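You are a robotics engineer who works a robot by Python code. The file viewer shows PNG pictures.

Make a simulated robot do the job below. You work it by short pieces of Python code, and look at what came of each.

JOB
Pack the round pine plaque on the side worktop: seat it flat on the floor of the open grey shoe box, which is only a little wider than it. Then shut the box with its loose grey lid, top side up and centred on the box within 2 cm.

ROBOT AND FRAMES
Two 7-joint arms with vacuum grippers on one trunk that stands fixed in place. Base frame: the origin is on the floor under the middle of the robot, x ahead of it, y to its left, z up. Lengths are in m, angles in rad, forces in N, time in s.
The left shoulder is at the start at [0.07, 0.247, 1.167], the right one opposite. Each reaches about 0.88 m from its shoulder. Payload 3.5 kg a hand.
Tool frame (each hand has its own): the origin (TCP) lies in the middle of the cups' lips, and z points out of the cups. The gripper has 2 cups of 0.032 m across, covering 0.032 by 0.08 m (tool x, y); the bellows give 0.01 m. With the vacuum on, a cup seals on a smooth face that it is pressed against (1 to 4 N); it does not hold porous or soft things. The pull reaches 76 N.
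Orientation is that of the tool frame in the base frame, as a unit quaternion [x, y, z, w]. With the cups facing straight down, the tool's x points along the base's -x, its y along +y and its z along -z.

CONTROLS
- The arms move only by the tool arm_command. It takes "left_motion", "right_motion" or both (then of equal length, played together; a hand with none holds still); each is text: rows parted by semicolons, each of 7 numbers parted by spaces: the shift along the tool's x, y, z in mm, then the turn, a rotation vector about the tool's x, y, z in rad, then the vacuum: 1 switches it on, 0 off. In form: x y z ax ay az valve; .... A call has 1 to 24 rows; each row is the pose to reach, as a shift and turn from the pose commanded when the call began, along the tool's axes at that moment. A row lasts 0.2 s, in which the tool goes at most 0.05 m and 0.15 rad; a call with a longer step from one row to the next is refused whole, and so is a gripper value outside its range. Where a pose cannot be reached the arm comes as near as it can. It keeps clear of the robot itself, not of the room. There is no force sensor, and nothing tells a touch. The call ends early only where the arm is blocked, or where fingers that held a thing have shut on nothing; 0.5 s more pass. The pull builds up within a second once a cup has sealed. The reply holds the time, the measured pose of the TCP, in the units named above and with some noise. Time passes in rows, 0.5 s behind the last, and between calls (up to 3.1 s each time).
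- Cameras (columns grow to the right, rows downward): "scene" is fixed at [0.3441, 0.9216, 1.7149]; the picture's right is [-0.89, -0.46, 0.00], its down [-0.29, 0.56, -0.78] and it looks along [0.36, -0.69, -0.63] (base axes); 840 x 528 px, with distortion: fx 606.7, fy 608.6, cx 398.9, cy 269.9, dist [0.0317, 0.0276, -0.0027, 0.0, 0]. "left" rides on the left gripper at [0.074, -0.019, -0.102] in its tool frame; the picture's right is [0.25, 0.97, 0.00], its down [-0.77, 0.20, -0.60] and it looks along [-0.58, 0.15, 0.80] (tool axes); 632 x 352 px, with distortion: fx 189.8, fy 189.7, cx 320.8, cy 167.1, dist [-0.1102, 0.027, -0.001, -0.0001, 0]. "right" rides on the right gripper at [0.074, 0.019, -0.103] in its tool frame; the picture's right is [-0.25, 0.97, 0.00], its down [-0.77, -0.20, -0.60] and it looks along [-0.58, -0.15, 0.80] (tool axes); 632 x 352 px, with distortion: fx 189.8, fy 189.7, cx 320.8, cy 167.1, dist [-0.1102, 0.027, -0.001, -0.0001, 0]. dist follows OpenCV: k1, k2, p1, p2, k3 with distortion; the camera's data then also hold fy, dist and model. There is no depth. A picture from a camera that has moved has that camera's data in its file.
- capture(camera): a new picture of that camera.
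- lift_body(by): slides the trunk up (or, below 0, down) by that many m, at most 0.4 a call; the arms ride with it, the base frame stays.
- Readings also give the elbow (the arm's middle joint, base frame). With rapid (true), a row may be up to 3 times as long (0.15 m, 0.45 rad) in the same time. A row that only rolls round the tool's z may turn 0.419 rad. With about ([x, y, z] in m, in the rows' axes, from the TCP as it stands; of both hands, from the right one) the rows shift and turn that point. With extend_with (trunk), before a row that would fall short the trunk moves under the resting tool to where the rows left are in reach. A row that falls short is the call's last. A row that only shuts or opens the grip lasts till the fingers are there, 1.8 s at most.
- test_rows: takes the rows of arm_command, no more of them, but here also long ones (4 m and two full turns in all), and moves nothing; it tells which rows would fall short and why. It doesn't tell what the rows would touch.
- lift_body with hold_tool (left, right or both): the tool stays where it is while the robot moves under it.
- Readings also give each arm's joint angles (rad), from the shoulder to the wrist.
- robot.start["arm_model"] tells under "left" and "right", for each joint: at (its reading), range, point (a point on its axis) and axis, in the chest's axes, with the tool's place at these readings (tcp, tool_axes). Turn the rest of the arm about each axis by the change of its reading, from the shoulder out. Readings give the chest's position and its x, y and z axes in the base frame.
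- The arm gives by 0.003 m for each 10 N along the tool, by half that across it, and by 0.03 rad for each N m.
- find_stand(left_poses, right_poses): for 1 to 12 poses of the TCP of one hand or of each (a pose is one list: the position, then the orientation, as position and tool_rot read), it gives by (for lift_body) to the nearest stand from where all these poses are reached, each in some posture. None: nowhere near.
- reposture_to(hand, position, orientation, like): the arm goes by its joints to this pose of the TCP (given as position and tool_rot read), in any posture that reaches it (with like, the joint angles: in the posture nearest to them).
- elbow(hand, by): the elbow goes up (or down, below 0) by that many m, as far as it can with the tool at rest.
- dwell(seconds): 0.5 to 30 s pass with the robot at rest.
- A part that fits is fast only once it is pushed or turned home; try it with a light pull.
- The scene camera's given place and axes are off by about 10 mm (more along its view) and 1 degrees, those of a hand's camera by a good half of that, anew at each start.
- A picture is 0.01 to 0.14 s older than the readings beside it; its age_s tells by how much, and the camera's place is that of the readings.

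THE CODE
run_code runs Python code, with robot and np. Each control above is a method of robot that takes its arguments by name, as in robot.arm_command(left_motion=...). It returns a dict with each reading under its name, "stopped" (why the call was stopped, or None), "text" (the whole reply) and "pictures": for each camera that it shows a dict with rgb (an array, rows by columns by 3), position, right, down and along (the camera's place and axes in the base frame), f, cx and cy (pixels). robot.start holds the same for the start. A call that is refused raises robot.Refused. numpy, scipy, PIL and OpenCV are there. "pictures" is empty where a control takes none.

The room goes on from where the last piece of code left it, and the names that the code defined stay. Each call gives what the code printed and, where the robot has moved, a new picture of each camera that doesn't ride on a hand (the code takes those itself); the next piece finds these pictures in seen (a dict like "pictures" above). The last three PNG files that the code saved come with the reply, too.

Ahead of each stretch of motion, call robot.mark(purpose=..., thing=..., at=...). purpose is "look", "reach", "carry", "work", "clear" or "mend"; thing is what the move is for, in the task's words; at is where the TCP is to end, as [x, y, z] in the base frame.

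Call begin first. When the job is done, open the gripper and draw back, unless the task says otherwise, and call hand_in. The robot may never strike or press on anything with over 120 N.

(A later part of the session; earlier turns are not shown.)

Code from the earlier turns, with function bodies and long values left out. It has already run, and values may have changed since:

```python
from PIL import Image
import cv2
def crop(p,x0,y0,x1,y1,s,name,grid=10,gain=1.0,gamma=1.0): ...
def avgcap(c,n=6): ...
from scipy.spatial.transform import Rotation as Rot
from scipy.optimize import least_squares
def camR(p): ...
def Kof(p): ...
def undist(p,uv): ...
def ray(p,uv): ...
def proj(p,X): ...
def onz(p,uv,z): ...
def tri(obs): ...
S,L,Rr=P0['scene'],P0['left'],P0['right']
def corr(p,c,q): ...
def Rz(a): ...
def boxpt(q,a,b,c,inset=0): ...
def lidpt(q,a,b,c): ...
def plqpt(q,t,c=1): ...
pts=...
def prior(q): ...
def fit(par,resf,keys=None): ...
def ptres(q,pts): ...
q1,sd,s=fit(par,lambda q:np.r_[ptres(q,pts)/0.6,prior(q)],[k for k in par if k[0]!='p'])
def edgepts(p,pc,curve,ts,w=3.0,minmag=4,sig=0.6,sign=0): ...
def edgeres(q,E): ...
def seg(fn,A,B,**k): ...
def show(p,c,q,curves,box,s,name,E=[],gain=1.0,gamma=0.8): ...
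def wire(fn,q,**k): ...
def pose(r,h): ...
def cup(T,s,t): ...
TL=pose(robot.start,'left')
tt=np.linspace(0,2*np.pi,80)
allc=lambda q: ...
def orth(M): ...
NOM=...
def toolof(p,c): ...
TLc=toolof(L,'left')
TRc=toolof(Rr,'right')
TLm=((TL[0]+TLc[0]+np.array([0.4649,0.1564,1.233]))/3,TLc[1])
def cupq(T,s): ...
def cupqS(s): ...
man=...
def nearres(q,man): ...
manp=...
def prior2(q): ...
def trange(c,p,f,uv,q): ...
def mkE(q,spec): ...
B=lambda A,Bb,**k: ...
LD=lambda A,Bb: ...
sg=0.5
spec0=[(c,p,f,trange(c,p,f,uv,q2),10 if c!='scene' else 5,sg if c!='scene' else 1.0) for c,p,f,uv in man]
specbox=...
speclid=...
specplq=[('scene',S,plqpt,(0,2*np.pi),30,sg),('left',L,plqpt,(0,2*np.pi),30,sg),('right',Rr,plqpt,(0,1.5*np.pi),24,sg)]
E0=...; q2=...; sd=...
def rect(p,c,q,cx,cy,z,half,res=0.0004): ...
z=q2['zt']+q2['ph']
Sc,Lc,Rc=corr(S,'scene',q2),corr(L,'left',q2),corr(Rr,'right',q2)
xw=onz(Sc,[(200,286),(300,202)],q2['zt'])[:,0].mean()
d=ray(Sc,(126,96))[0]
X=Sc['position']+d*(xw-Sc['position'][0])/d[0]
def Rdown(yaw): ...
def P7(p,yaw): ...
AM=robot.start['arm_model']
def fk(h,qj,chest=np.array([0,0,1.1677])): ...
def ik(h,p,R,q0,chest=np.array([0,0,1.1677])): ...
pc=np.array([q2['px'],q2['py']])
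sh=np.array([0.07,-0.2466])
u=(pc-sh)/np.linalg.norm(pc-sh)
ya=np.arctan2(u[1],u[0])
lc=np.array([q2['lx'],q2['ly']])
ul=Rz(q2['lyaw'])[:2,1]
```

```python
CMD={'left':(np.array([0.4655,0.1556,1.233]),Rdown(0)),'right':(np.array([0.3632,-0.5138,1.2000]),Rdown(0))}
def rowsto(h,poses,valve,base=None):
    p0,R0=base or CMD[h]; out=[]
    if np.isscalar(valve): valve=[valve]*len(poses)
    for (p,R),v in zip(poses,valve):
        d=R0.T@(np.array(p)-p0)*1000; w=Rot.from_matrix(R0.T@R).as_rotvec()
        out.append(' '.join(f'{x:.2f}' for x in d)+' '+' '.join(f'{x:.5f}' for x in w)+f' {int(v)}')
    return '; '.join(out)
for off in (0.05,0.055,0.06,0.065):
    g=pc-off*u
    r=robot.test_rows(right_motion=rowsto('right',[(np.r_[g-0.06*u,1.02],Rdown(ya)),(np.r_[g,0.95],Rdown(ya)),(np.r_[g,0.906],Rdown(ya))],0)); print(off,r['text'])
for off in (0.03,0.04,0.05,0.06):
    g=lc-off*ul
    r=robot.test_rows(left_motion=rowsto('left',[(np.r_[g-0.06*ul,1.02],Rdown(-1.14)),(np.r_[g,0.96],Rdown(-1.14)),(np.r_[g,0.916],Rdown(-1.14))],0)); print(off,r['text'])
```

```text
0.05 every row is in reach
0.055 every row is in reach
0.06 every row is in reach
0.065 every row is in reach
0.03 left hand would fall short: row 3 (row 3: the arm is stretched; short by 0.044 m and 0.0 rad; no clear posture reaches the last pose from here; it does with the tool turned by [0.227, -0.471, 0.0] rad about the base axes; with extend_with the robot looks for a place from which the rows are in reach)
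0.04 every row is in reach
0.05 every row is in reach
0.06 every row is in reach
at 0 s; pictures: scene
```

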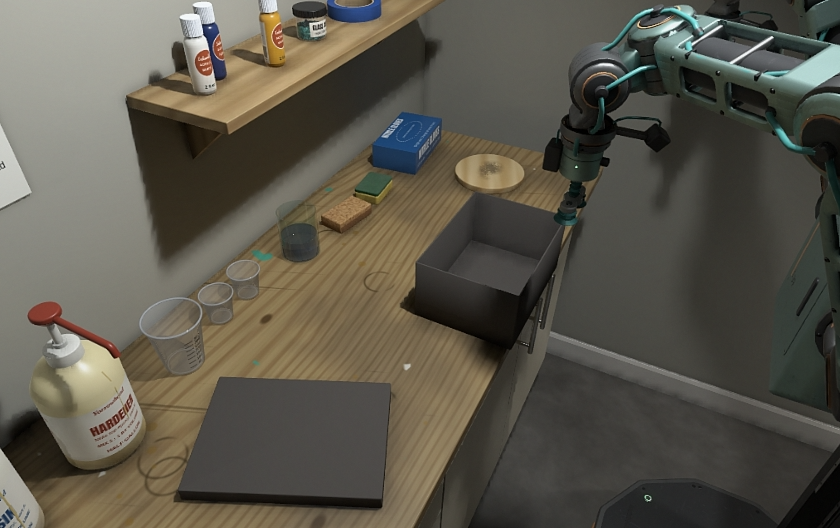

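```python
from scipy.special import comb
def bez(C,n=400):
    C=np.array(C,float); k=len(C)-1; t=np.linspace(0,1,n)[:,None]
    return sum(comb(k,i)*t**i*(1-t)**(k-i)*C[i] for i in range(k+1))
def path(C,vmax=0.045,wmax=0.13,ramp=2.5):
    """C: bezier control points x,y,z,yaw -> poses with eased speed"""
    X=bez(C) if len(C)<50 else np.array(C); d=np.diff(X,axis=0); cost=np.maximum(np.linalg.norm(d[:,:3],axis=1)/vmax,np.abs(d[:,3])/wmax); s=np.r_[0,np.cumsum(cost)]
    n=1
    while True:
        k=np.arange(n)+0.5; v=np.minimum(1,np.minimum(k+0.3,n-k+0.3)/ramp)
        if v.sum()>=s[-1]: break
        n+=1
    ss=np.cumsum(v)/v.sum()*s[-1]
    Y=np.c_[[np.interp(ss,s,X[:,i]) for i in range(4)]].T
    return [(y[:3],Rdown(y[3])) for y in Y]
LAST={}
def go(h,poses,valve,test=True):
    m={h+'_motion':rowsto(h,poses,valve)}
    if test:
        t=robot.test_rows(**m)['text']
        if 'every row is in reach' not in t: raise RuntimeError(t)
    r=robot.arm_command(**m); LAST['r']=r
    CMD[h]=(np.array(poses[-1][0]),poses[-1][1])
    p,R=pose(r,h); print(r['text']); print('stopped',r['stopped'],'| cmd',CMD[h][0],'err mm',((p-CMD[h][0])*1000).round(1),'rot err',Rot.from_matrix(R@CMD[h][1].T).as_rotvec().round(4))
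    return r
gp=pc-0.058*u; ztop=q2['zt']+q2['ph']
ps=path([np.r_[CMD['right'][0],0],np.r_[0.55,-0.465,1.13,ya*0.5],np.r_[gp-0.01*u,1.04,ya],np.r_[gp,ztop+0.04,ya]])
print(len(ps))
robot.mark(purpose='reach',thing='round pine plaque',at=[float(gp[0]),float(gp[1]),float(ztop)])
r=go('right',ps,0); r1=r
R1=avgcap('right',3); S1=avgcap('scene',3); L1=avgcap('left',3)
print(toolof(R1,'right'))
show(R1,'right',q2,allc(q2),(0,0,632,352),2.5,'a.png')
```

```text
13
clock: 3.1
left_position: [0.4665, 0.1548, 1.2313]
left_tool_rot: [0.001, 1.0, 0.0, 0.0]
left_joint angles: [2.782, 0.244, 0.777, 1.717, 1.068, -1.086, -0.304]
left_elbow: [0.2153, 0.3147, 1.4874]
right_position: [0.7258, -0.4198, 0.9537]
right_tool_rot: [0.13, 0.991, 0.001, -0.001]
right_joint angles: [1.754, 0.283, -0.197, 0.428, -0.539, -1.283, 0.469]
right_elbow: [0.4115, -0.3533, 1.1989]
right joints allow a turn about the tool's z of: [3.491, -3.491]
trunk travel left (down, up): [-0.663, 0.177]
chest position: [-0.0001, 0.001, 1.1675]
chest axes: [[1.0, -0.0001, -0.0003], [0.0001, 1.0, 0.0001], [0.0003, -0.0001, 1.0]]
stopped None | cmd [ 0.7252 -0.4218  0.9534] err mm [0.6 2.  0.3] rot err [0.0022 0.0017 0.0004]
(array([ 0.7246, -0.4214,  0.9522]), array([[-0.9663,  0.2576, -0.0006],
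       [ 0.2576,  0.9663,  0.0044],
       [ 0.0017,  0.0041, -1.    ]]))
at 3 s; pictures: scene, a.png
```

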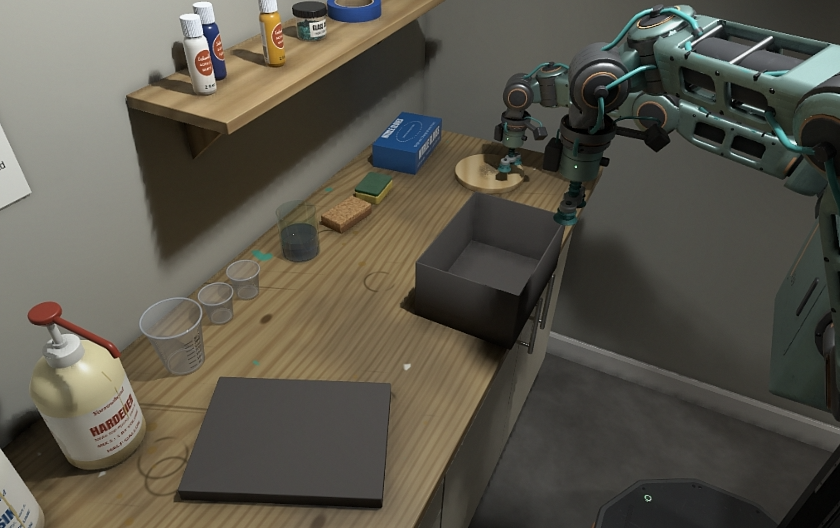

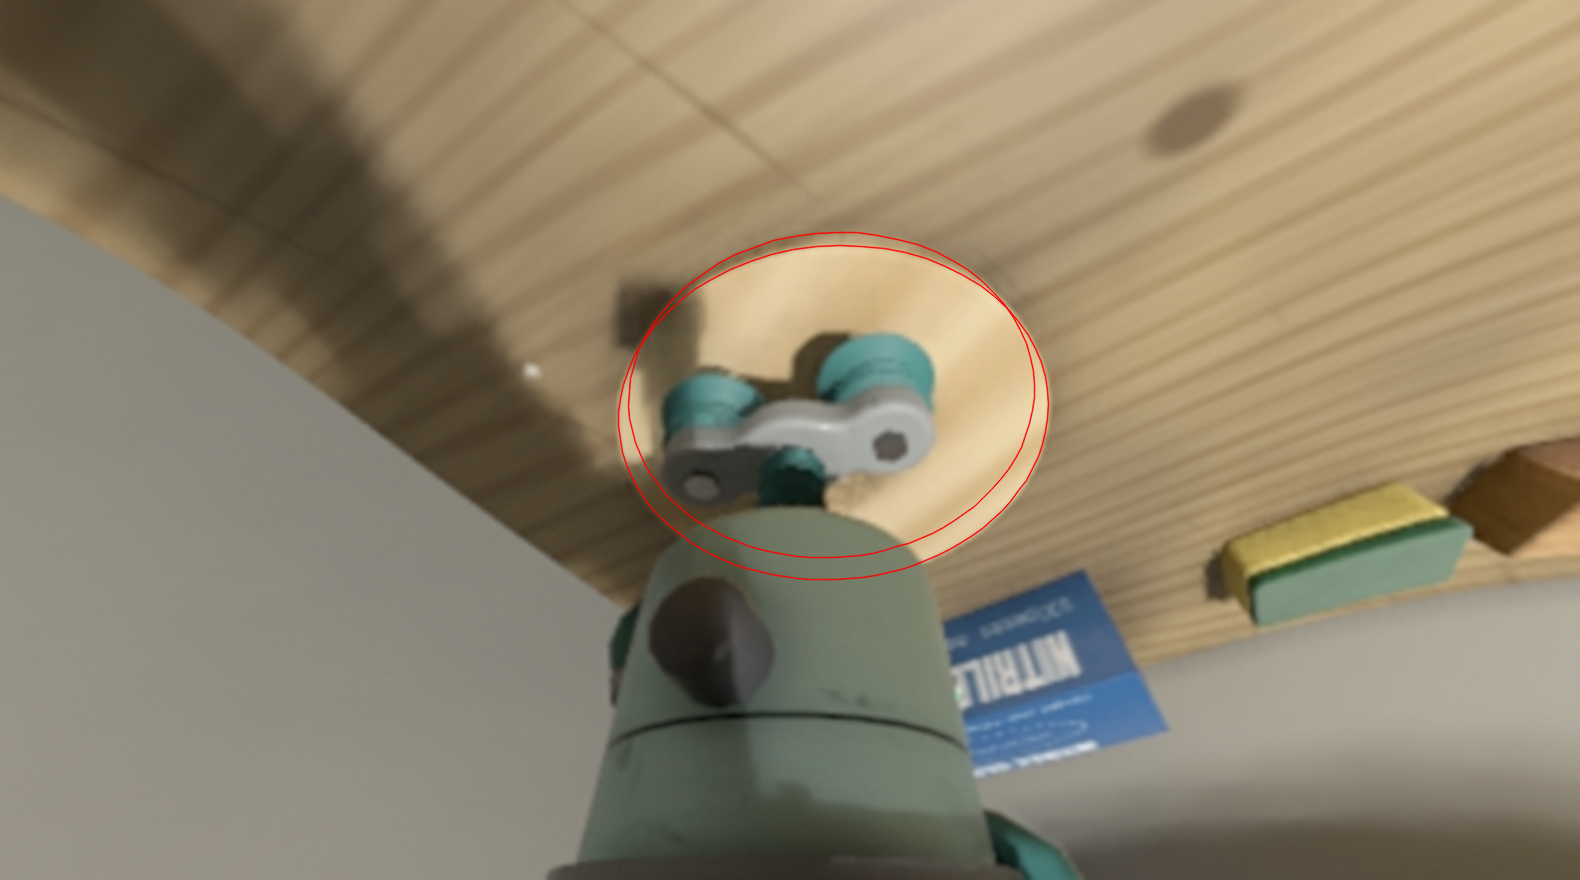

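```python
def corr(p,c,q):
    R0=camR(p); pos=p['position']
    if 'vid' in p and f"v{p['vid']}_0" in q:
        v=[q[f"v{p['vid']}_{i}"] for i in range(6)]; pos=pos+v[:3]; R0=Rot.from_rotvec(v[3:]).as_matrix()@R0
    R=R0@Rot.from_rotvec([q[f'{c}{i}'] for i in (3,4,5)]).as_matrix()
    o=dict(p); o['position']=pos+R0@np.array([q[f'{c}{i}'] for i in range(3)]); o['right'],o['down'],o['along']=R.T
    return o
spec0=[(c,dict(p),*rest) for c,p,*rest in spec0]
def addview(p,name,q):
    p['vid']=name
    for i in range(6): q.setdefault(f'v{name}_{i}',0.0)
def prior3(q): return np.r_[prior2(q),[q[k]/(0.001 if int(k[-1])<3 else 0.0015) for k in q if k[0]=='v']]
q3=dict(q2); addview(L,'L0',q3); addview(Rr,'R0',q3); addview(R1,'R1',q3)
spec1=[('right',R1,plqpt,(0.7,3.5),24,sg)]
E1=mkE(q3,spec0+specbox+speclid+specplq+spec1)
q3,sd,s=fit(q3,lambda q:np.r_[ptres(q,pts)/0.8,edgeres(q,E1),prior3(q)])
print({k:(round(q3[k],4),round(sd[k],4)) for k in sd if k[0]!='v'}.__repr__().replace('np.float64',''))
print(edgeres(q3,E1[-1:]).round(1))
print('top',q3['zt']+q3['ph'])
show(R1,'right',q3,allc(q3),(230,80,440,250),6,'a.png',E1)
```

```text
{'zt': ((0.8998), (0.0014)), 'bx': ((0.6182), (0.0008)), 'by': ((-0.0081), (0.0009)), 'byaw': ((-0.0183), (0.0026)), 'bw': ((0.1987), (0.0006)), 'bl': ((0.2789), (0.0011)), 'bh': ((0.1283), (0.0009)), 'lx': ((0.7572), (0.0018)), 'ly': ((0.4778), (0.0018)), 'lyaw': ((-1.1407), (0.0029)), 'lw': ((0.2103), (0.0009)), 'll': ((0.2903), (0.0014)), 'lh': ((0.024), (0.0011)), 'px': ((0.7805), (0.0012)), 'py': ((-0.4361), (0.001)), 'pr': ((0.0898), (0.0003)), 'ph': ((0.0149), (0.0011)), 'scene0': ((-0.0005), (0.002)), 'scene1': ((-0.0026), (0.0016)), 'scene2': ((0.0095), (0.0037)), 'scene3': ((-0.0031), (0.0015)), 'scene4': ((0.0036), (0.0016)), 'scene5':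 ((-0.0011), (0.0025)), 'left0': ((-0.0021), (0.0003)), 'left1': ((0.003), (0.0004)), 'left2': ((0.0083), (0.0006)), 'left3': ((0.0012), (0.0025)), 'left4': ((-0.0114), (0.0021)), 'left5': ((0.0004), (0.002)), 'right0': ((0.0037), (0.0004)), 'right1': ((0.0024), (0.0005)), 'right2': ((-0.0083), (0.0007)), 'right3': ((-0.0078), (0.003)), 'right4': ((-0.0074), (0.0029)), 'right5': ((0.0136), (0.0021)), 'cr': ((0.0162), (0.0001)), 'cz': ((-0.0003), (0.0005))}
[-0.2 -0.2 -0.2  0.2  0.1  0.5  0.4 -0.1  0.2 -0.1 -0.4 -1.4 -0.1  0.5 -0.2  0.1  0.5  0.3  0.1  0.3 -0.2 -0.6]
top 0.9146718236657453
at 3 s; pictures: a.png
```

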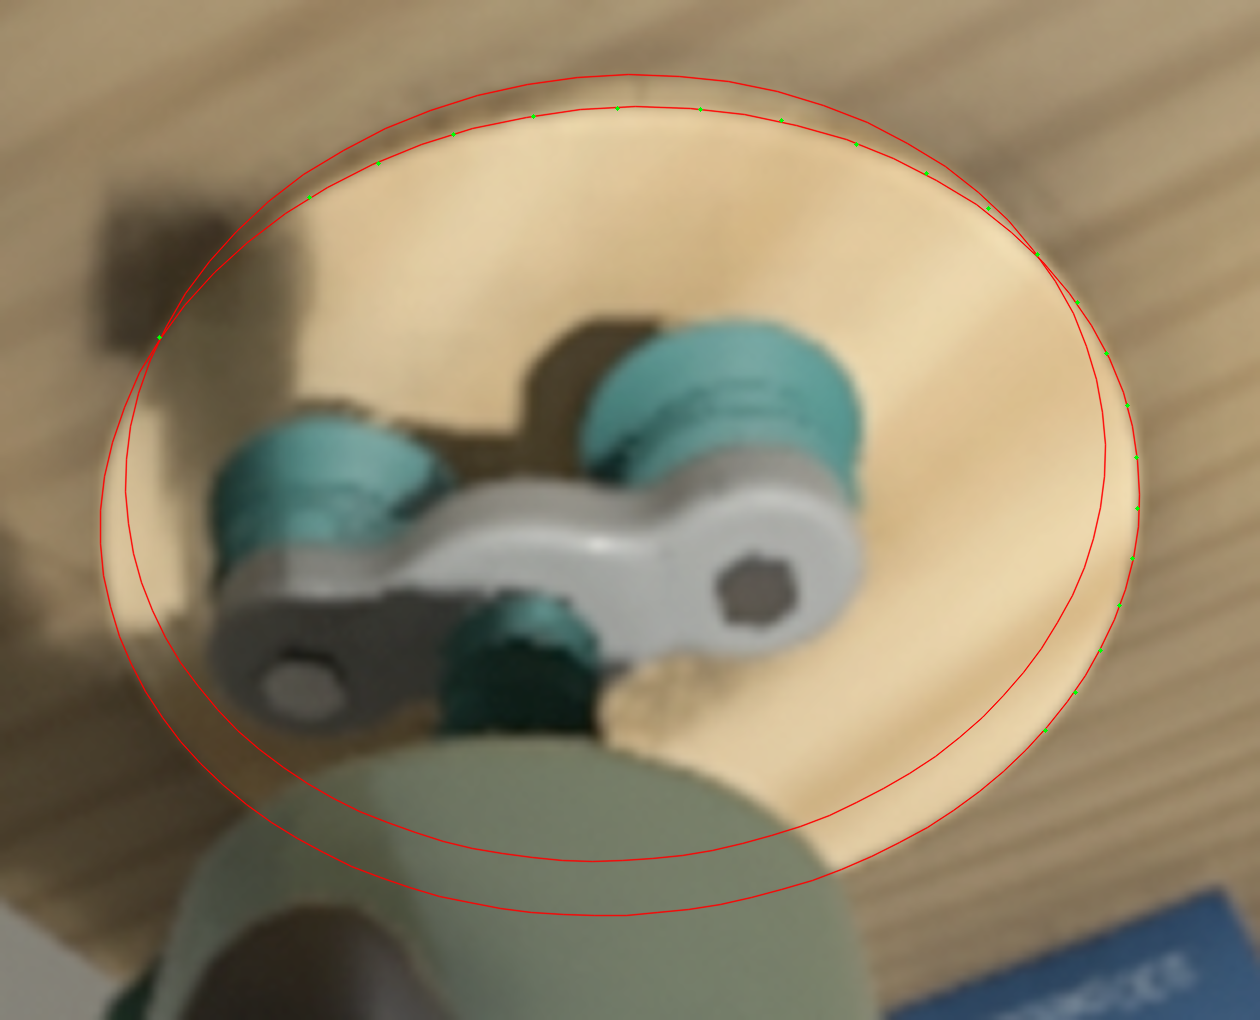

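```python
gp=np.array([q3['px'],q3['py']])-0.057*u
ps=[(np.r_[gp,z],Rdown(ya)) for z in (0.940,0.926,0.917,0.912,0.9085)]
r=go('right',ps,[0,0,0,1,1]); r2=r
R2=avgcap('right',3); print(toolof(R2,'right'))
show(R2,'right',q3,allc(q3),(170,80,480,290),4,'a.png')
```

```text
clock: 4.4
left_position: [0.4638, 0.1565, 1.232]
left_tool_rot: [0.001, 1.0, -0.001, 0.001]
left_joint angles: [2.78, 0.244, 0.778, 1.719, 1.066, -1.086, -0.302]
left_elbow: [0.2153, 0.3147, 1.4874]
right_position: [0.7266, -0.4193, 0.9137]
right_tool_rot: [0.129, 0.992, 0.001, 0.0]
right_joint angles: [1.667, 0.286, -0.169, 0.379, -0.48, -1.253, 0.421]
right_elbow: [0.4154, -0.3496, 1.1695]
right joints allow a turn about the tool's z of: [3.491, -3.491]
trunk travel left (down, up): [-0.663, 0.177]
chest position: [-0.0007, 0.0012, 1.1673]
chest axes: [[1.0, 0.0, 0.0009], [0.0, 1.0, -0.001], [-0.0009, 0.001, 1.0]]
stopped None | cmd [ 0.7254 -0.4214  0.9085] err mm [1.2 2.1 5.2] rot err [ 0.002  -0.0003  0.0026]
(array([ 0.7269, -0.4197,  0.9139]), array([[-0.9664,  0.2571,  0.0015],
       [ 0.2571,  0.9664,  0.0021],
       [-0.001 ,  0.0024, -1.    ]]))
at 4 s; pictures: scene, a.png
```

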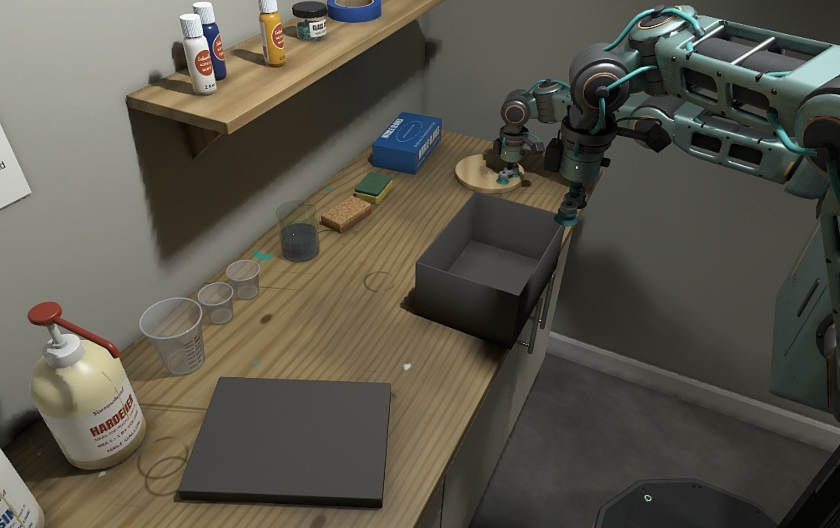

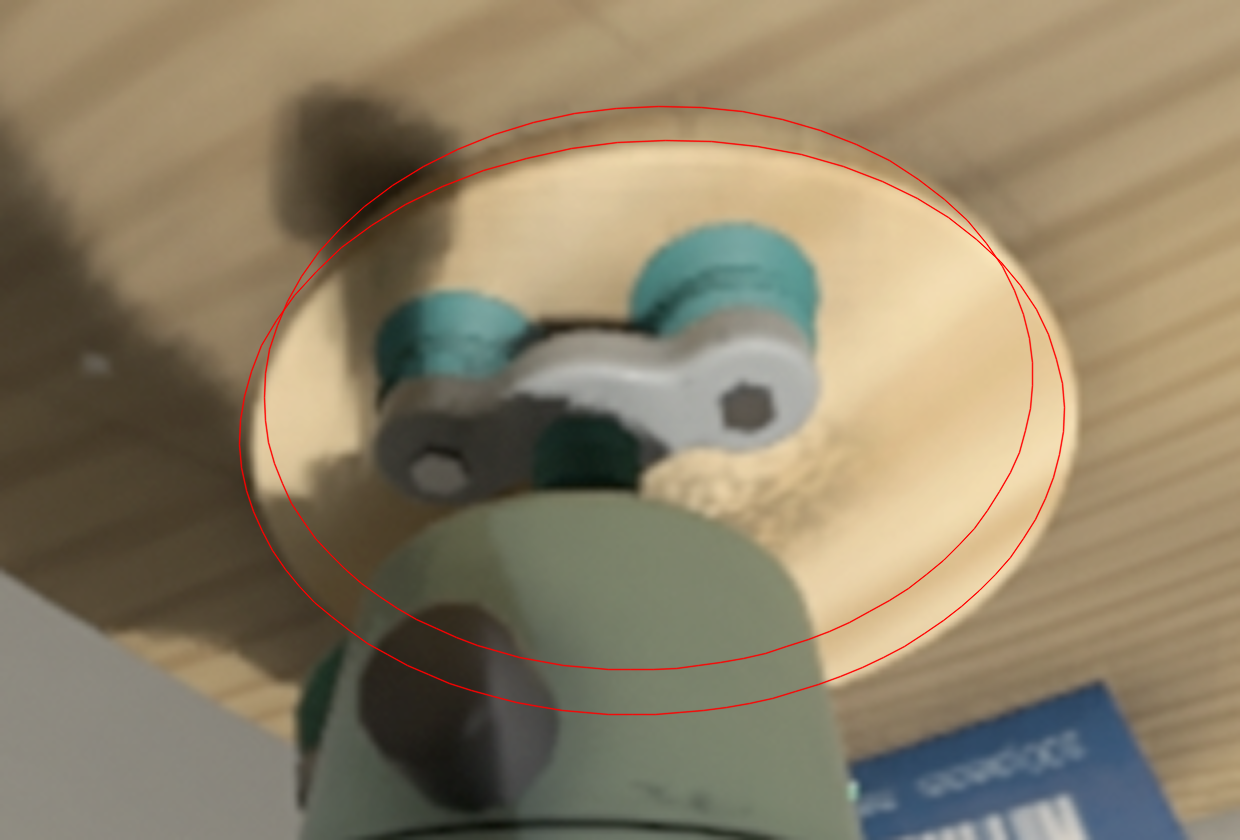

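```python
robot.mark(purpose='carry',thing='round pine plaque',at=[0.618,-0.025,0.917])
ps=[(np.r_[gp-b*u,z],Rdown(ya)) for z,b in ((0.911,0),(0.916,0),(0.925,0),(0.94,0.002),(0.958,0.005),(0.97,0.008))]
r=go('right',ps,1); r3=r
R3=avgcap('right',3); L3=avgcap('left',3); S3=avgcap('scene',3); print(toolof(R3,'right'))
show(R3,'right',q3,[],(170,80,480,290),4,'a.png')
crop(S3,435,90,565,210,7,'b.png'); crop(L3,0,70,160,200,6,'c.png')
```

```text
clock: 6.1
left_position: [0.4658, 0.1551, 1.2321]
left_tool_rot: [0.001, 1.0, 0.0, 0.0]
left_joint angles: [2.78, 0.244, 0.778, 1.719, 1.066, -1.086, -0.302]
left_elbow: [0.2153, 0.3147, 1.4874]
right_position: [0.7165, -0.4167, 0.9703]
right_tool_rot: [0.13, 0.992, 0.001, -0.003]
right_joint angles: [1.833, 0.267, -0.274, 0.541, -0.634, -1.232, 0.538]
right_elbow: [0.4066, -0.3482, 1.2249]
right joints allow a turn about the tool's z of: [3.665, -3.665]
trunk travel left (down, up): [-0.663, 0.177]
chest position: [0.0005, 0.0005, 1.1666]
chest axes: [[1.0, 0.0, -0.0004], [0.0, 1.0, 0.0], [0.0004, 0.0, 1.0]]
stopped None | cmd [ 0.7177 -0.4193  0.97  ] err mm [-1.2  2.6  0.3] rot err [0.0028 0.0057 0.0007]
(array([ 0.7149, -0.4181,  0.9685]), array([[-0.9664,  0.2569, -0.007 ],
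       [ 0.2568,  0.9664,  0.0045],
       [ 0.0079,  0.0026, -1.    ]]))
at 6 s; pictures: scene, a.png, b.png, c.png
```

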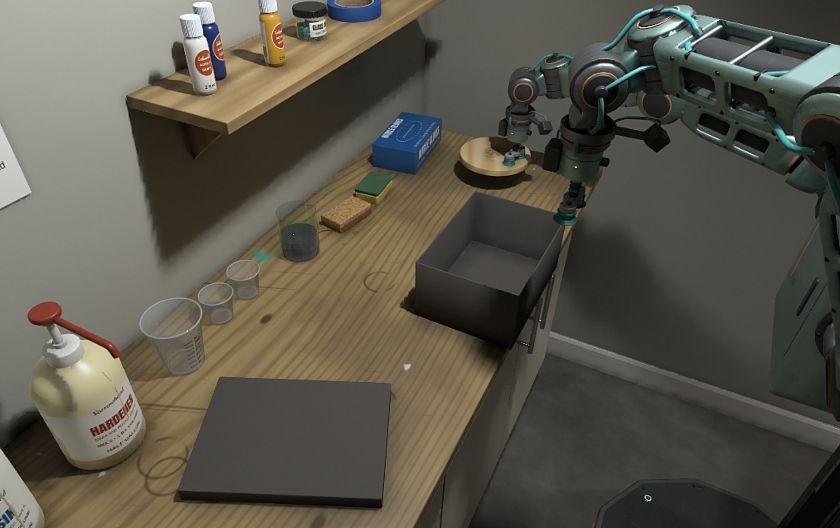

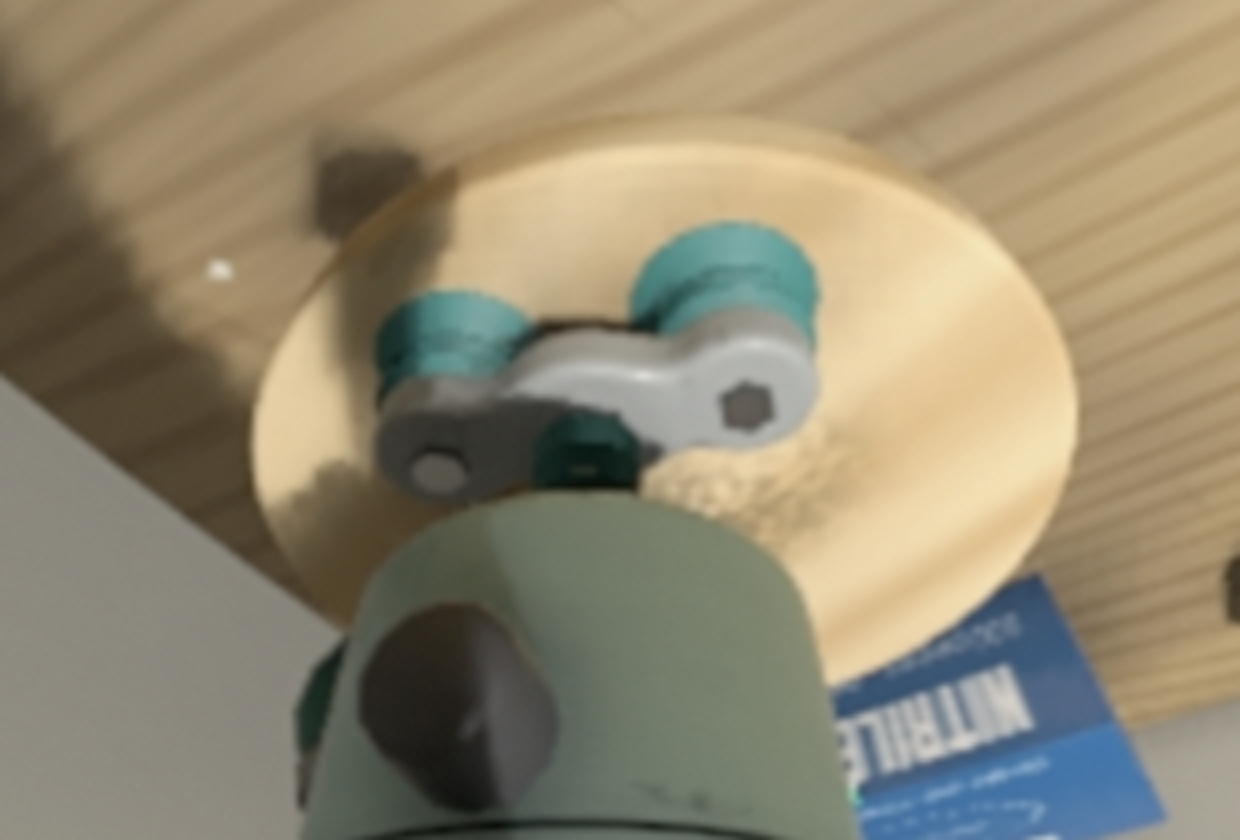

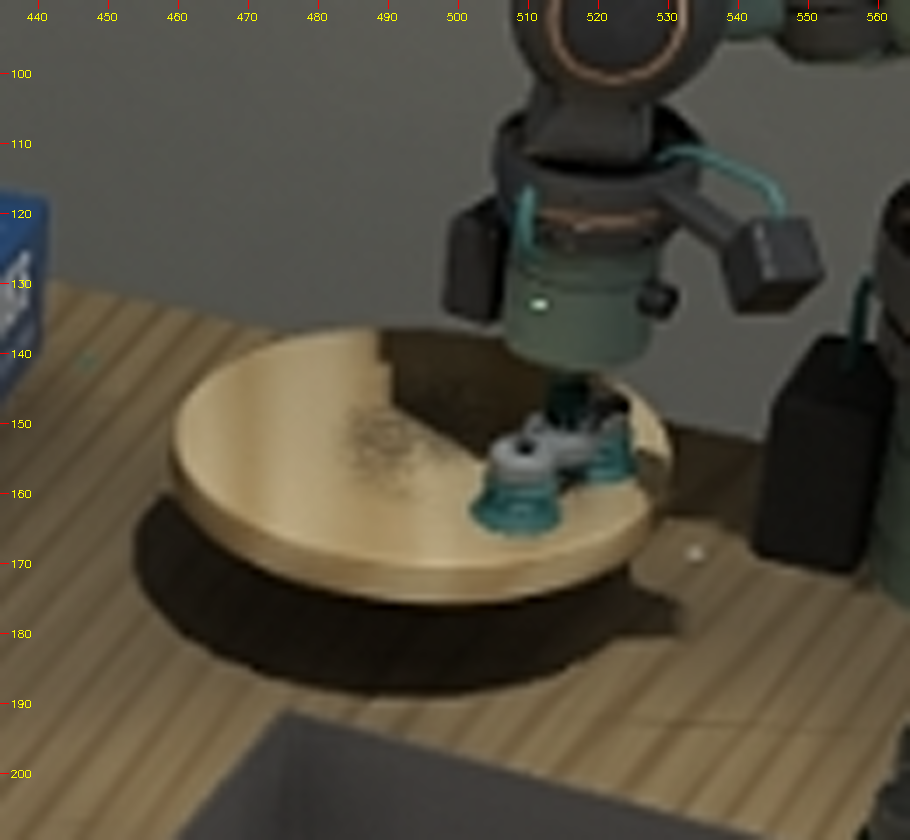

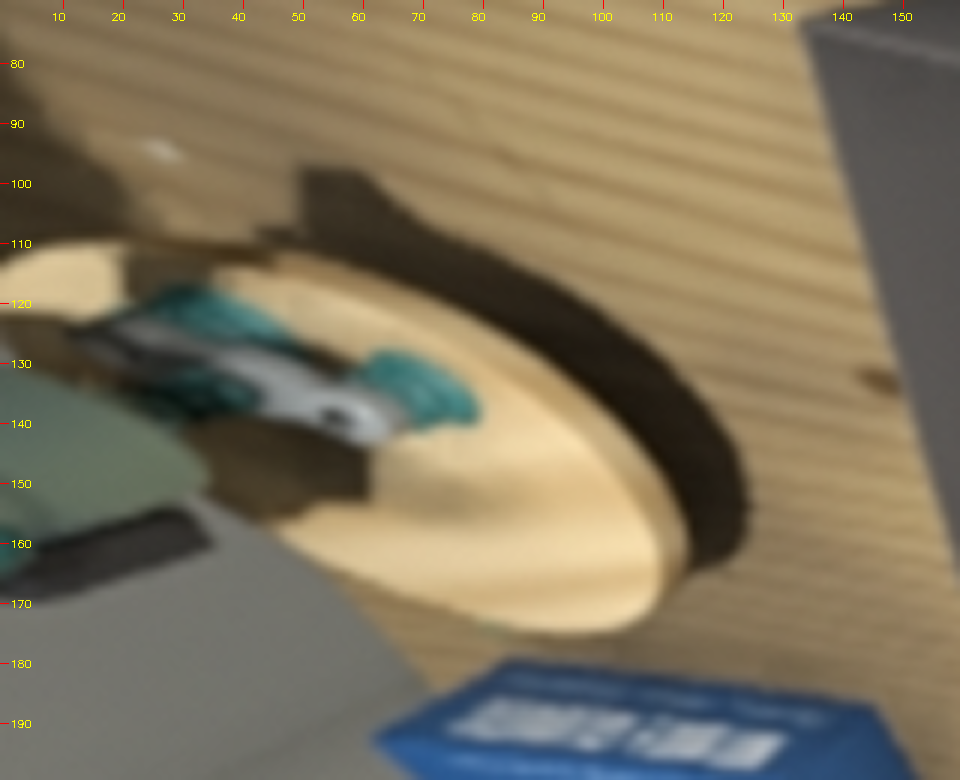

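```python
def heldp(T,c=1):
    def f(q,t):
        t=np.atleast_1d(t); X=np.c_[q['hx']+q['pr']*np.cos(t),q['hy']+q['pr']*np.sin(t),0*t+(1-c)*q['ph']+q['hz']]
        return X@Rot.from_rotvec([q['ha'],q['hb'],0]).as_matrix().T@T[1].T+T[0]
    return f
T3=toolof(R3,'right'); q4=dict(q3,hx=-0.0565,hy=0.0,hz=0.0,ha=0.0,hb=0.0)
for it in range(2):
    Eh=mkE(q4,[('right',R3,heldp(T3),(-0.25,2.4),24,sg,dict(w=3)),('right',R3,heldp(T3),(-1.9,-0.9),10,sg,dict(w=3))])
    q4,sd,s=fit(q4,lambda q:np.r_[edgeres(q,Eh),q['hz']/0.001,q['ha']/0.01,q['hb']/0.01],['hx','hy','hz','ha','hb'])
print({k:(round(float(q4[k]),4),round(float(sd[k]),4)) for k in sd}); print(edgeres(q4,Eh).round(1))
# camera body corners (left hand, mirrored for the right)
for uv in [(656.5,151.5),(670,140.5),(646,141),(658,132)]:
    d=ray(corr(S,'scene',q3),uv)[0]; o=corr(S,'scene',q3)['position']
    for w in (0.012,0.021):
        n=L['right']; t=((L['position']+w*n-o)@n)/(d@n); print(uv,w,((o+t*d-TLm[0])@TLm[1]).round(4))
```

```text
{'hx': (-0.0575, 0.0002), 'hy': (0.0006, 0.0002), 'hz': (-0.0011, 0.0003), 'ha': (0.0075, 0.0042), 'hb': (-0.0073, 0.0041)}
[ 0.3 -0.   0.3 -0.2 -0.1 -0.3 -0.2  0.  -0.4  1.1 -0.1 -0.2 -0.1  0.3  0.2 -0.2 -0.1  0.1  0.   0.3  0.2 -0.1 -0.8  3.7 -0.8 -0.4 -0.1 -0.1 -0.3
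  0.5]
(656.5, 151.5) 0.012 [ 0.0875 -0.0103 -0.1078]
(656.5, 151.5) 0.021 [ 0.0878 -0.0011 -0.1122]
(670, 140.5) 0.012 [ 0.0986 -0.0133 -0.1241]
(670, 140.5) 0.021 [ 0.0988 -0.004  -0.1283]
(646, 141) 0.012 [ 0.0722 -0.0063 -0.1206]
(646, 141) 0.021 [ 0.0727  0.0028 -0.1249]
(658, 132) 0.012 [ 0.0825 -0.009  -0.1338]
(658, 132) 0.021 [ 0.0829  0.0001 -0.1379]
at 6 s; pictures: none, as the robot has not moved
```

```python
yb=np.pi/2+q4['byaw']; hoff=np.array([q4['hx'],q4['hy'],0])
pt=np.array([q4['bx'],q4['by'],0])+Rz(q4['byaw'])@[0,0.028,0]
tb=(pt-Rdown(yb)@hoff)[:2]; print(pt,tb)
ps=path([np.r_[CMD['right'][0],ya],[0.705,-0.415,1.09,ya+0.15],[0.66,-0.30,1.13,0.6],np.r_[tb,1.13,yb],np.r_[tb,1.058,yb]],vmax=0.036,wmax=0.13)
print(len(ps))
for p,R in ps:
    c=p+R@hoff; gap=np.hypot(max(abs(c[0]-q4['bx'])-0.1,0),max(abs(c[1]-q4['by'])-0.14,0))-0.09; print(p,c,round(gap,3),round(p[2]-0.015-1.028,3))
    assert gap>0.03 or p[2]-0.015-1.028>0.012
robot.mark(purpose='carry',thing='round pine plaque',at=[float(tb[0]),float(tb[1]),0.918])
r=go('right',ps,1); r4=r
R4=avgcap('right',3); L4=avgcap('left',3); S4=avgcap('scene',3); T4=toolof(R4,'right'); print(T4, T4[0]+T4[1]@hoff)
cv=wire(boxpt,q4)+[heldp(T4)(q4,tt),heldp(T4,0)(q4,tt)]
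show(R4,'right',q4,cv,(0,0,632,352),2.5,'a.png'); show(L4,'left',q4,cv,(100,40,340,220),5,'b.png'); show(S4,'scene',q4,cv,(400,130,620,360),5,'c.png')
```

```text
[0.6187 0.0199 0.    ] [ 0.6182 -0.0376]
17
[ 0.7164 -0.4185  0.9814] [ 0.7723 -0.4319  0.9814] 0.199 -0.062
[ 0.7123 -0.4134  1.0063] [ 0.7689 -0.4236  1.0063] 0.19 -0.037
[ 0.7045 -0.3977  1.0373] [ 0.7619 -0.4014  1.0373] 0.167 -0.006
[ 0.6964 -0.3766  1.0594] [ 0.7538 -0.3728  1.0594] 0.138 0.016
[ 0.6886 -0.3532  1.075 ] [ 0.745  -0.3421  1.075 ] 0.106 0.032
[ 0.6811 -0.3282  1.0866] [ 0.7356 -0.3099  1.0866] 0.073 0.044
[ 0.6739 -0.3019  1.0954] [ 0.7255 -0.2767  1.0954] 0.039 0.052
[ 0.6668 -0.2744  1.102 ] [ 0.7147 -0.2428  1.102 ] 0.005 0.059
[ 0.6599 -0.246   1.1066] [ 0.7033 -0.2084  1.1066] -0.03 0.064
[ 0.6531 -0.2167  1.1095] [ 0.6913 -0.1737  1.1095] -0.064 0.066
[ 0.6465 -0.1864  1.1106] [ 0.6789 -0.1389  1.1106] -0.09 0.068
[ 0.64   -0.1554  1.1097] [ 0.666  -0.1041  1.1097] -0.09 0.067
[ 0.6337 -0.1235  1.1065] [ 0.6528 -0.0693  1.1065] -0.09 0.064
[ 0.6275 -0.0907  1.0999] [ 0.6395 -0.0345  1.0999] -0.09 0.057
[ 0.6217 -0.0581  1.0869] [ 0.6265 -0.0008  1.0869] -0.09 0.044
[ 0.6187 -0.0401  1.0691] [0.6197 0.0174 1.0691] -0.09 0.026
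[ 0.6182 -0.0376  1.058 ] [0.6187 0.0199 1.058 ] -0.09 0.015
clock: 11.2
left_position: [0.4657, 0.1547, 1.2322]
left_tool_rot: [0.001, 1.0, 0.0, 0.0]
left_joint angles: [2.779, 0.244, 0.784, 1.714, 1.079, -1.086, -0.309]
left_elbow: [0.2146, 0.3106, 1.4864]
right_position: [0.6181, -0.0378, 1.0577]
right_tool_rot: [-0.7, 0.715, -0.001, -0.001]
right_joint angles: [2.337, -0.215, 0.387, 1.271, 0.272, -1.038, -1.367]
right_elbow: [0.3394, -0.1614, 1.3818]
right joints allow a turn about the tool's z of: [5.061, -1.222]
trunk travel left (down, up): [-0.663, 0.177]
chest position: [-0.0004, 0.0004, 1.1663]
chest axes: [[1.0, 0.0, -0.0003], [0.0, 1.0, 0.0002], [0.0003, -0.0002, 1.0]]
stopped None | cmd [ 0.6182 -0.0376  1.058 ] err mm [-0.1 -0.2 -0.3] rot err [-0.0028  0.     -0.0029]
(array([ 0.6165, -0.0396,  1.0573]), array([[-0.0188, -0.9998, -0.0002],
       [-0.9998,  0.0188, -0.0013],
       [ 0.0013,  0.0002, -1.    ]])) [0.6169 0.0179 1.0572]
at 11 s; pictures: scene, a.png, b.png, c.png
```

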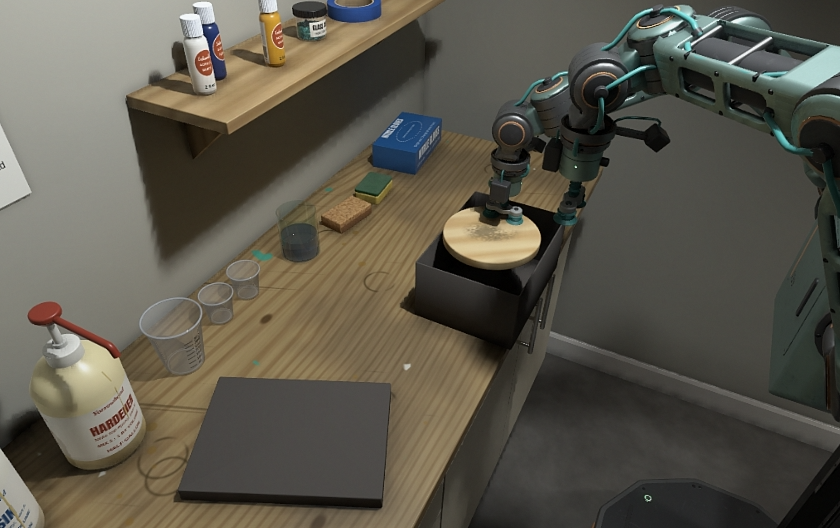

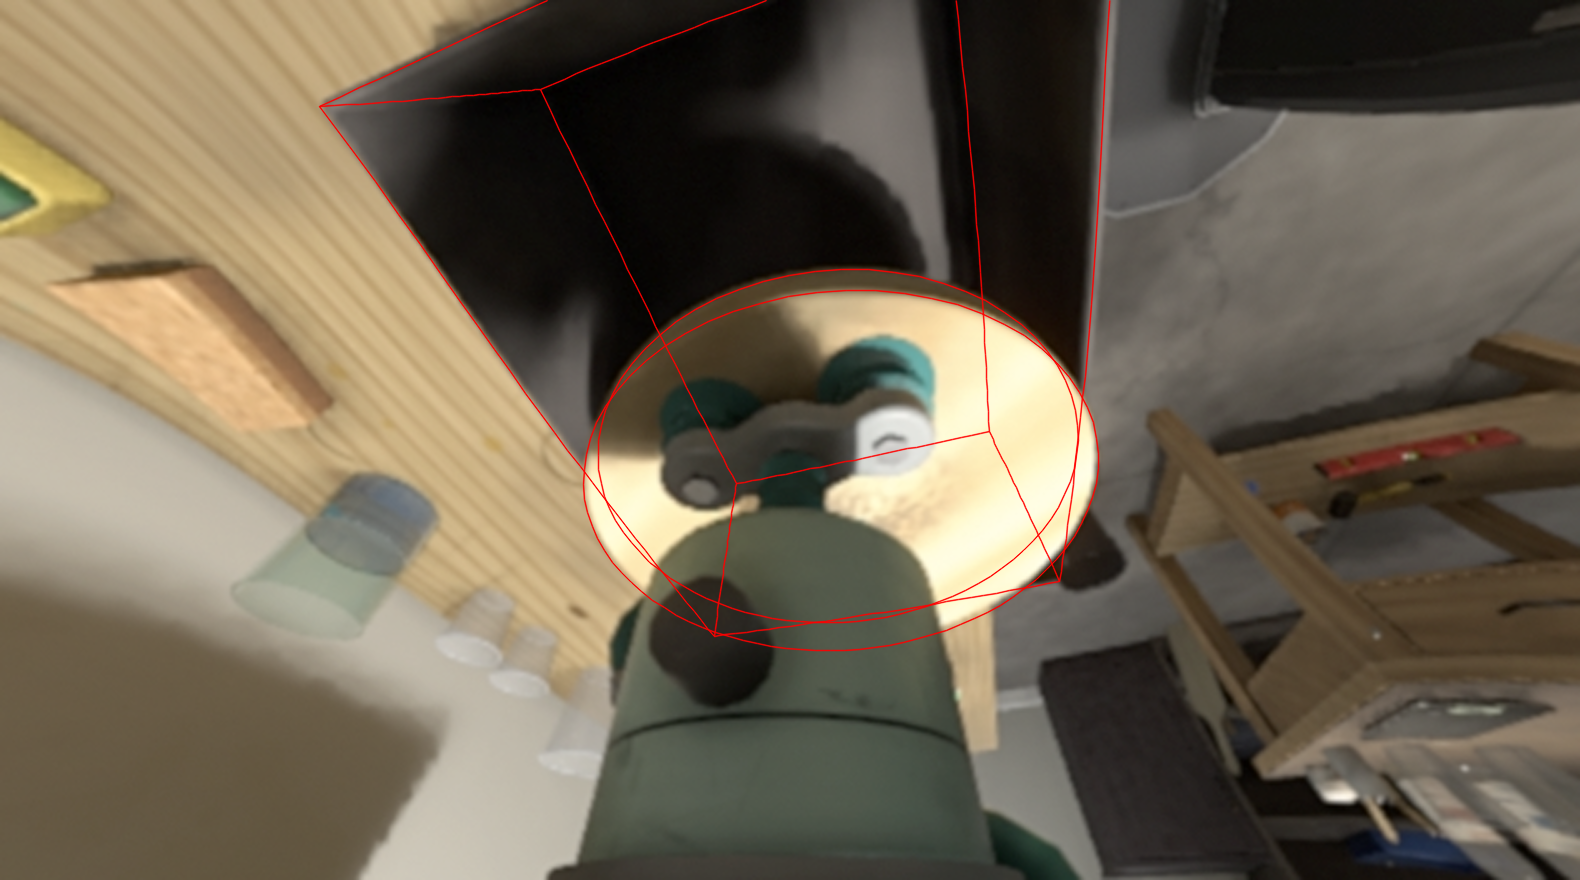

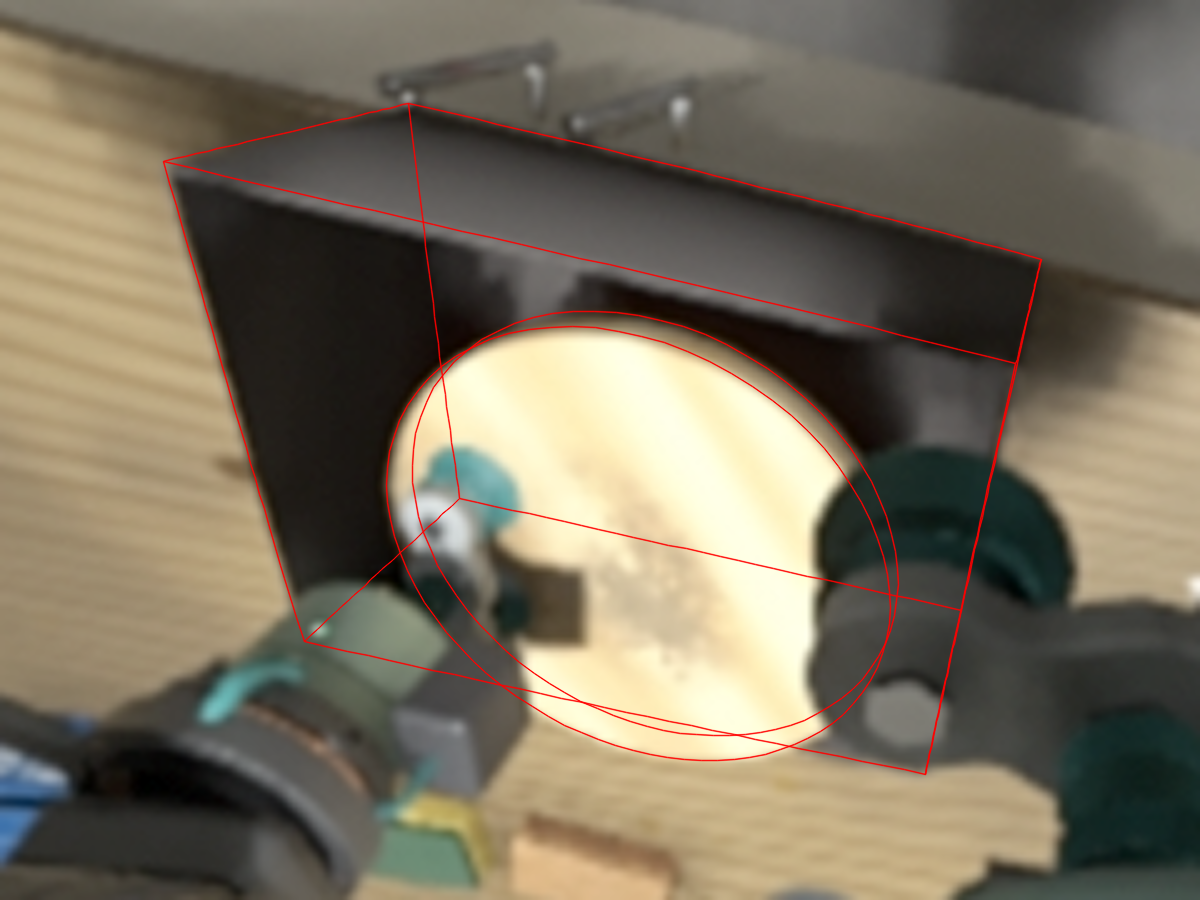

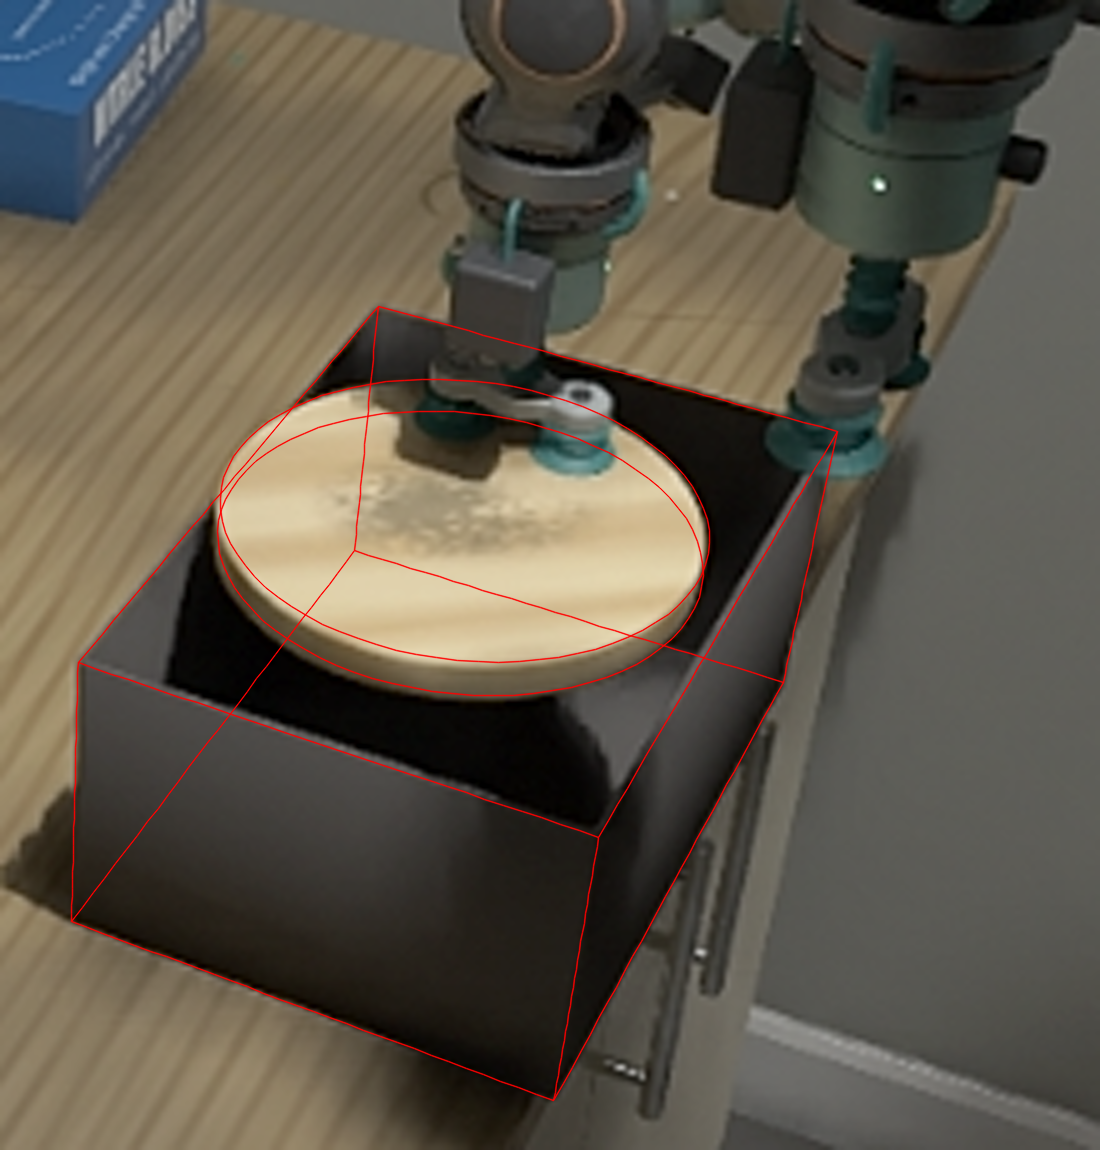

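```python
def toolq(p,c,q):
    R0=camR(p); pos=p['position']
    if 'vid' in p:
        v=[q[f"v{p['vid']}_{i}"] for i in range(6)]; pos=pos+v[:3]; R0=Rot.from_rotvec(v[3:]).as_matrix()@R0
    R=R0@NOM[c][1].T; return pos-R@NOM[c][0],R
q5=dict(q4); addview(R4,'R4',q5); addview(L4,'L4',q5)
hp4=lambda q,t:heldp(toolq(R4,'right',q))(q,t)
spec4=[('right',R4,B((1,-1,1),(1,1,1)),(0.03,0.5),12,sg,dict(w=2.5)),('right',R4,B((1,-1,1),(-1,-1,1)),(0.03,0.17),4,sg,dict(w=2.5)),
('right',R4,lambda q,t:B((-1,-1,1),(-1,1,1),inset=q['wt'])(q,t),(0.2,0.5),10,sg,dict(w=3)),
('right',R4,hp4,(-0.25,2.4),16,1.0),('right',R4,hp4,(-1.9,-1.3),5,1.0),
('left',L4,hp4,(0.9,2.6),10,1.0),('left',L4,hp4,(3.6,4.7),8,1.0),('scene',S4,hp4,(1.0,5.3),24,1.0),
('left',L4,B((-1,-1,1),(1,-1,1)),(0.05,0.85),8,1.0),('left',L4,B((-1,-1,0),(-1,-1,1)),(0.5,0.92),4,1.0),('left',L4,lambda q,t:B((-1,-1,1),(-1,1,1),inset=q['wt'])(q,t),(0.05,0.75),10,sg)]
q5['wt']=0.0025
def prior4(q): return np.r_[prior3(q),q['hz']/0.001,q['ha']/0.01,q['hb']/0.01,(q['wt']-0.0025)/0.001,(toolq(R4,'right',q)[0]-pose(r4,'right')[0])/0.001]
E4=mkE(q5,spec4)
q5,sd,s=fit(q5,lambda q:np.r_[ptres(q,pts)/0.8,edgeres(q,E1+E4),prior4(q)])
def rep(q,sd): print({k:(round(float(q[k]),4),round(float(sd[k]),4)) for k in sd if k[0]!='v'})
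rep(q5,sd)
for e in E4: r=edgeres(q5,[e])*e[5]; print(e[0],len(r),r.mean().round(2),r.std().round(2))
T=toolq(R4,'right',q5); c=T[0]+T[1]@[q5['hx'],q5['hy'],0]; print(T[0],'plaque in box',(c-[q5['bx'],q5['by'],0])@Rz(q5['byaw']))
show(R4,'right',q5,wire(boxpt,q5),(110,0,470,270),4,'a.png',E4)
```

```text
{'zt': (0.9004, 0.0012), 'bx': (0.6182, 0.0006), 'by': (-0.0078, 0.0007), 'byaw': (-0.0187, 0.0021), 'bw': (0.1986, 0.0005), 'bl': (0.2787, 0.001), 'bh': (0.1284, 0.0009), 'lx': (0.7574, 0.0016), 'ly': (0.4778, 0.0016), 'lyaw': (-1.1411, 0.0027), 'lw': (0.2103, 0.0008), 'll': (0.2903, 0.0012), 'lh': (0.0237, 0.001), 'px': (0.7803, 0.001), 'py': (-0.4357, 0.0009), 'pr': (0.0897, 0.0002), 'ph': (0.0151, 0.001), 'scene0': (-0.0007, 0.0019), 'scene1': (-0.0023, 0.0015), 'scene2': (0.0094, 0.0032), 'scene3': (-0.0025, 0.0014), 'scene4': (0.0037, 0.0015), 'scene5': (-0.0007, 0.0022), 'left0': (-0.0021, 0.0003), 'left1': (0.003, 0.0004), 'left2': (0.0082, 0.0006), 'left3': (0.0019, 0.0024), 'left4': (-0.012, 0.0019), 'left5': (0.0004, 0.0018), 'right0': (0.0036, 0.0004), 'right1': (0.0022, 0.0004), 'right2': (-0.0083, 0.0006), 'right3': (-0.0092, 0.0023), 'right4': (-0.0064, 0.0025), 'right5': (0.0139, 0.0019), 'cr': (0.0162, 0.0001), 'cz': (-0.0002, 0.0005), 'hx': (-0.0577, 0.0005), 'hy': (0.0008, 0.0004), 'hz': (-0.0001, 0.0007), 'ha': (0.0043, 0.0051), 'hb': (0.0008, 0.0061), 'wt': (0.0025, 0.0005)}
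right 12 -0.02 0.35
right 4 0.01 0.08
right 10 0.03 0.06
right 14 -0.09 0.34
right 4 -0.02 0.17
left 9 0.17 0.23
left 7 0.07 0.17
scene 24 -0.04 0.18
left 8 0.15 0.11
left 1 -0.28 0.0
left 10 0.07 0.81
[ 0.6176 -0.0389  1.0571] plaque in box [-0.0007  0.0265  1.057 ]
at 11 s; pictures: a.png
```

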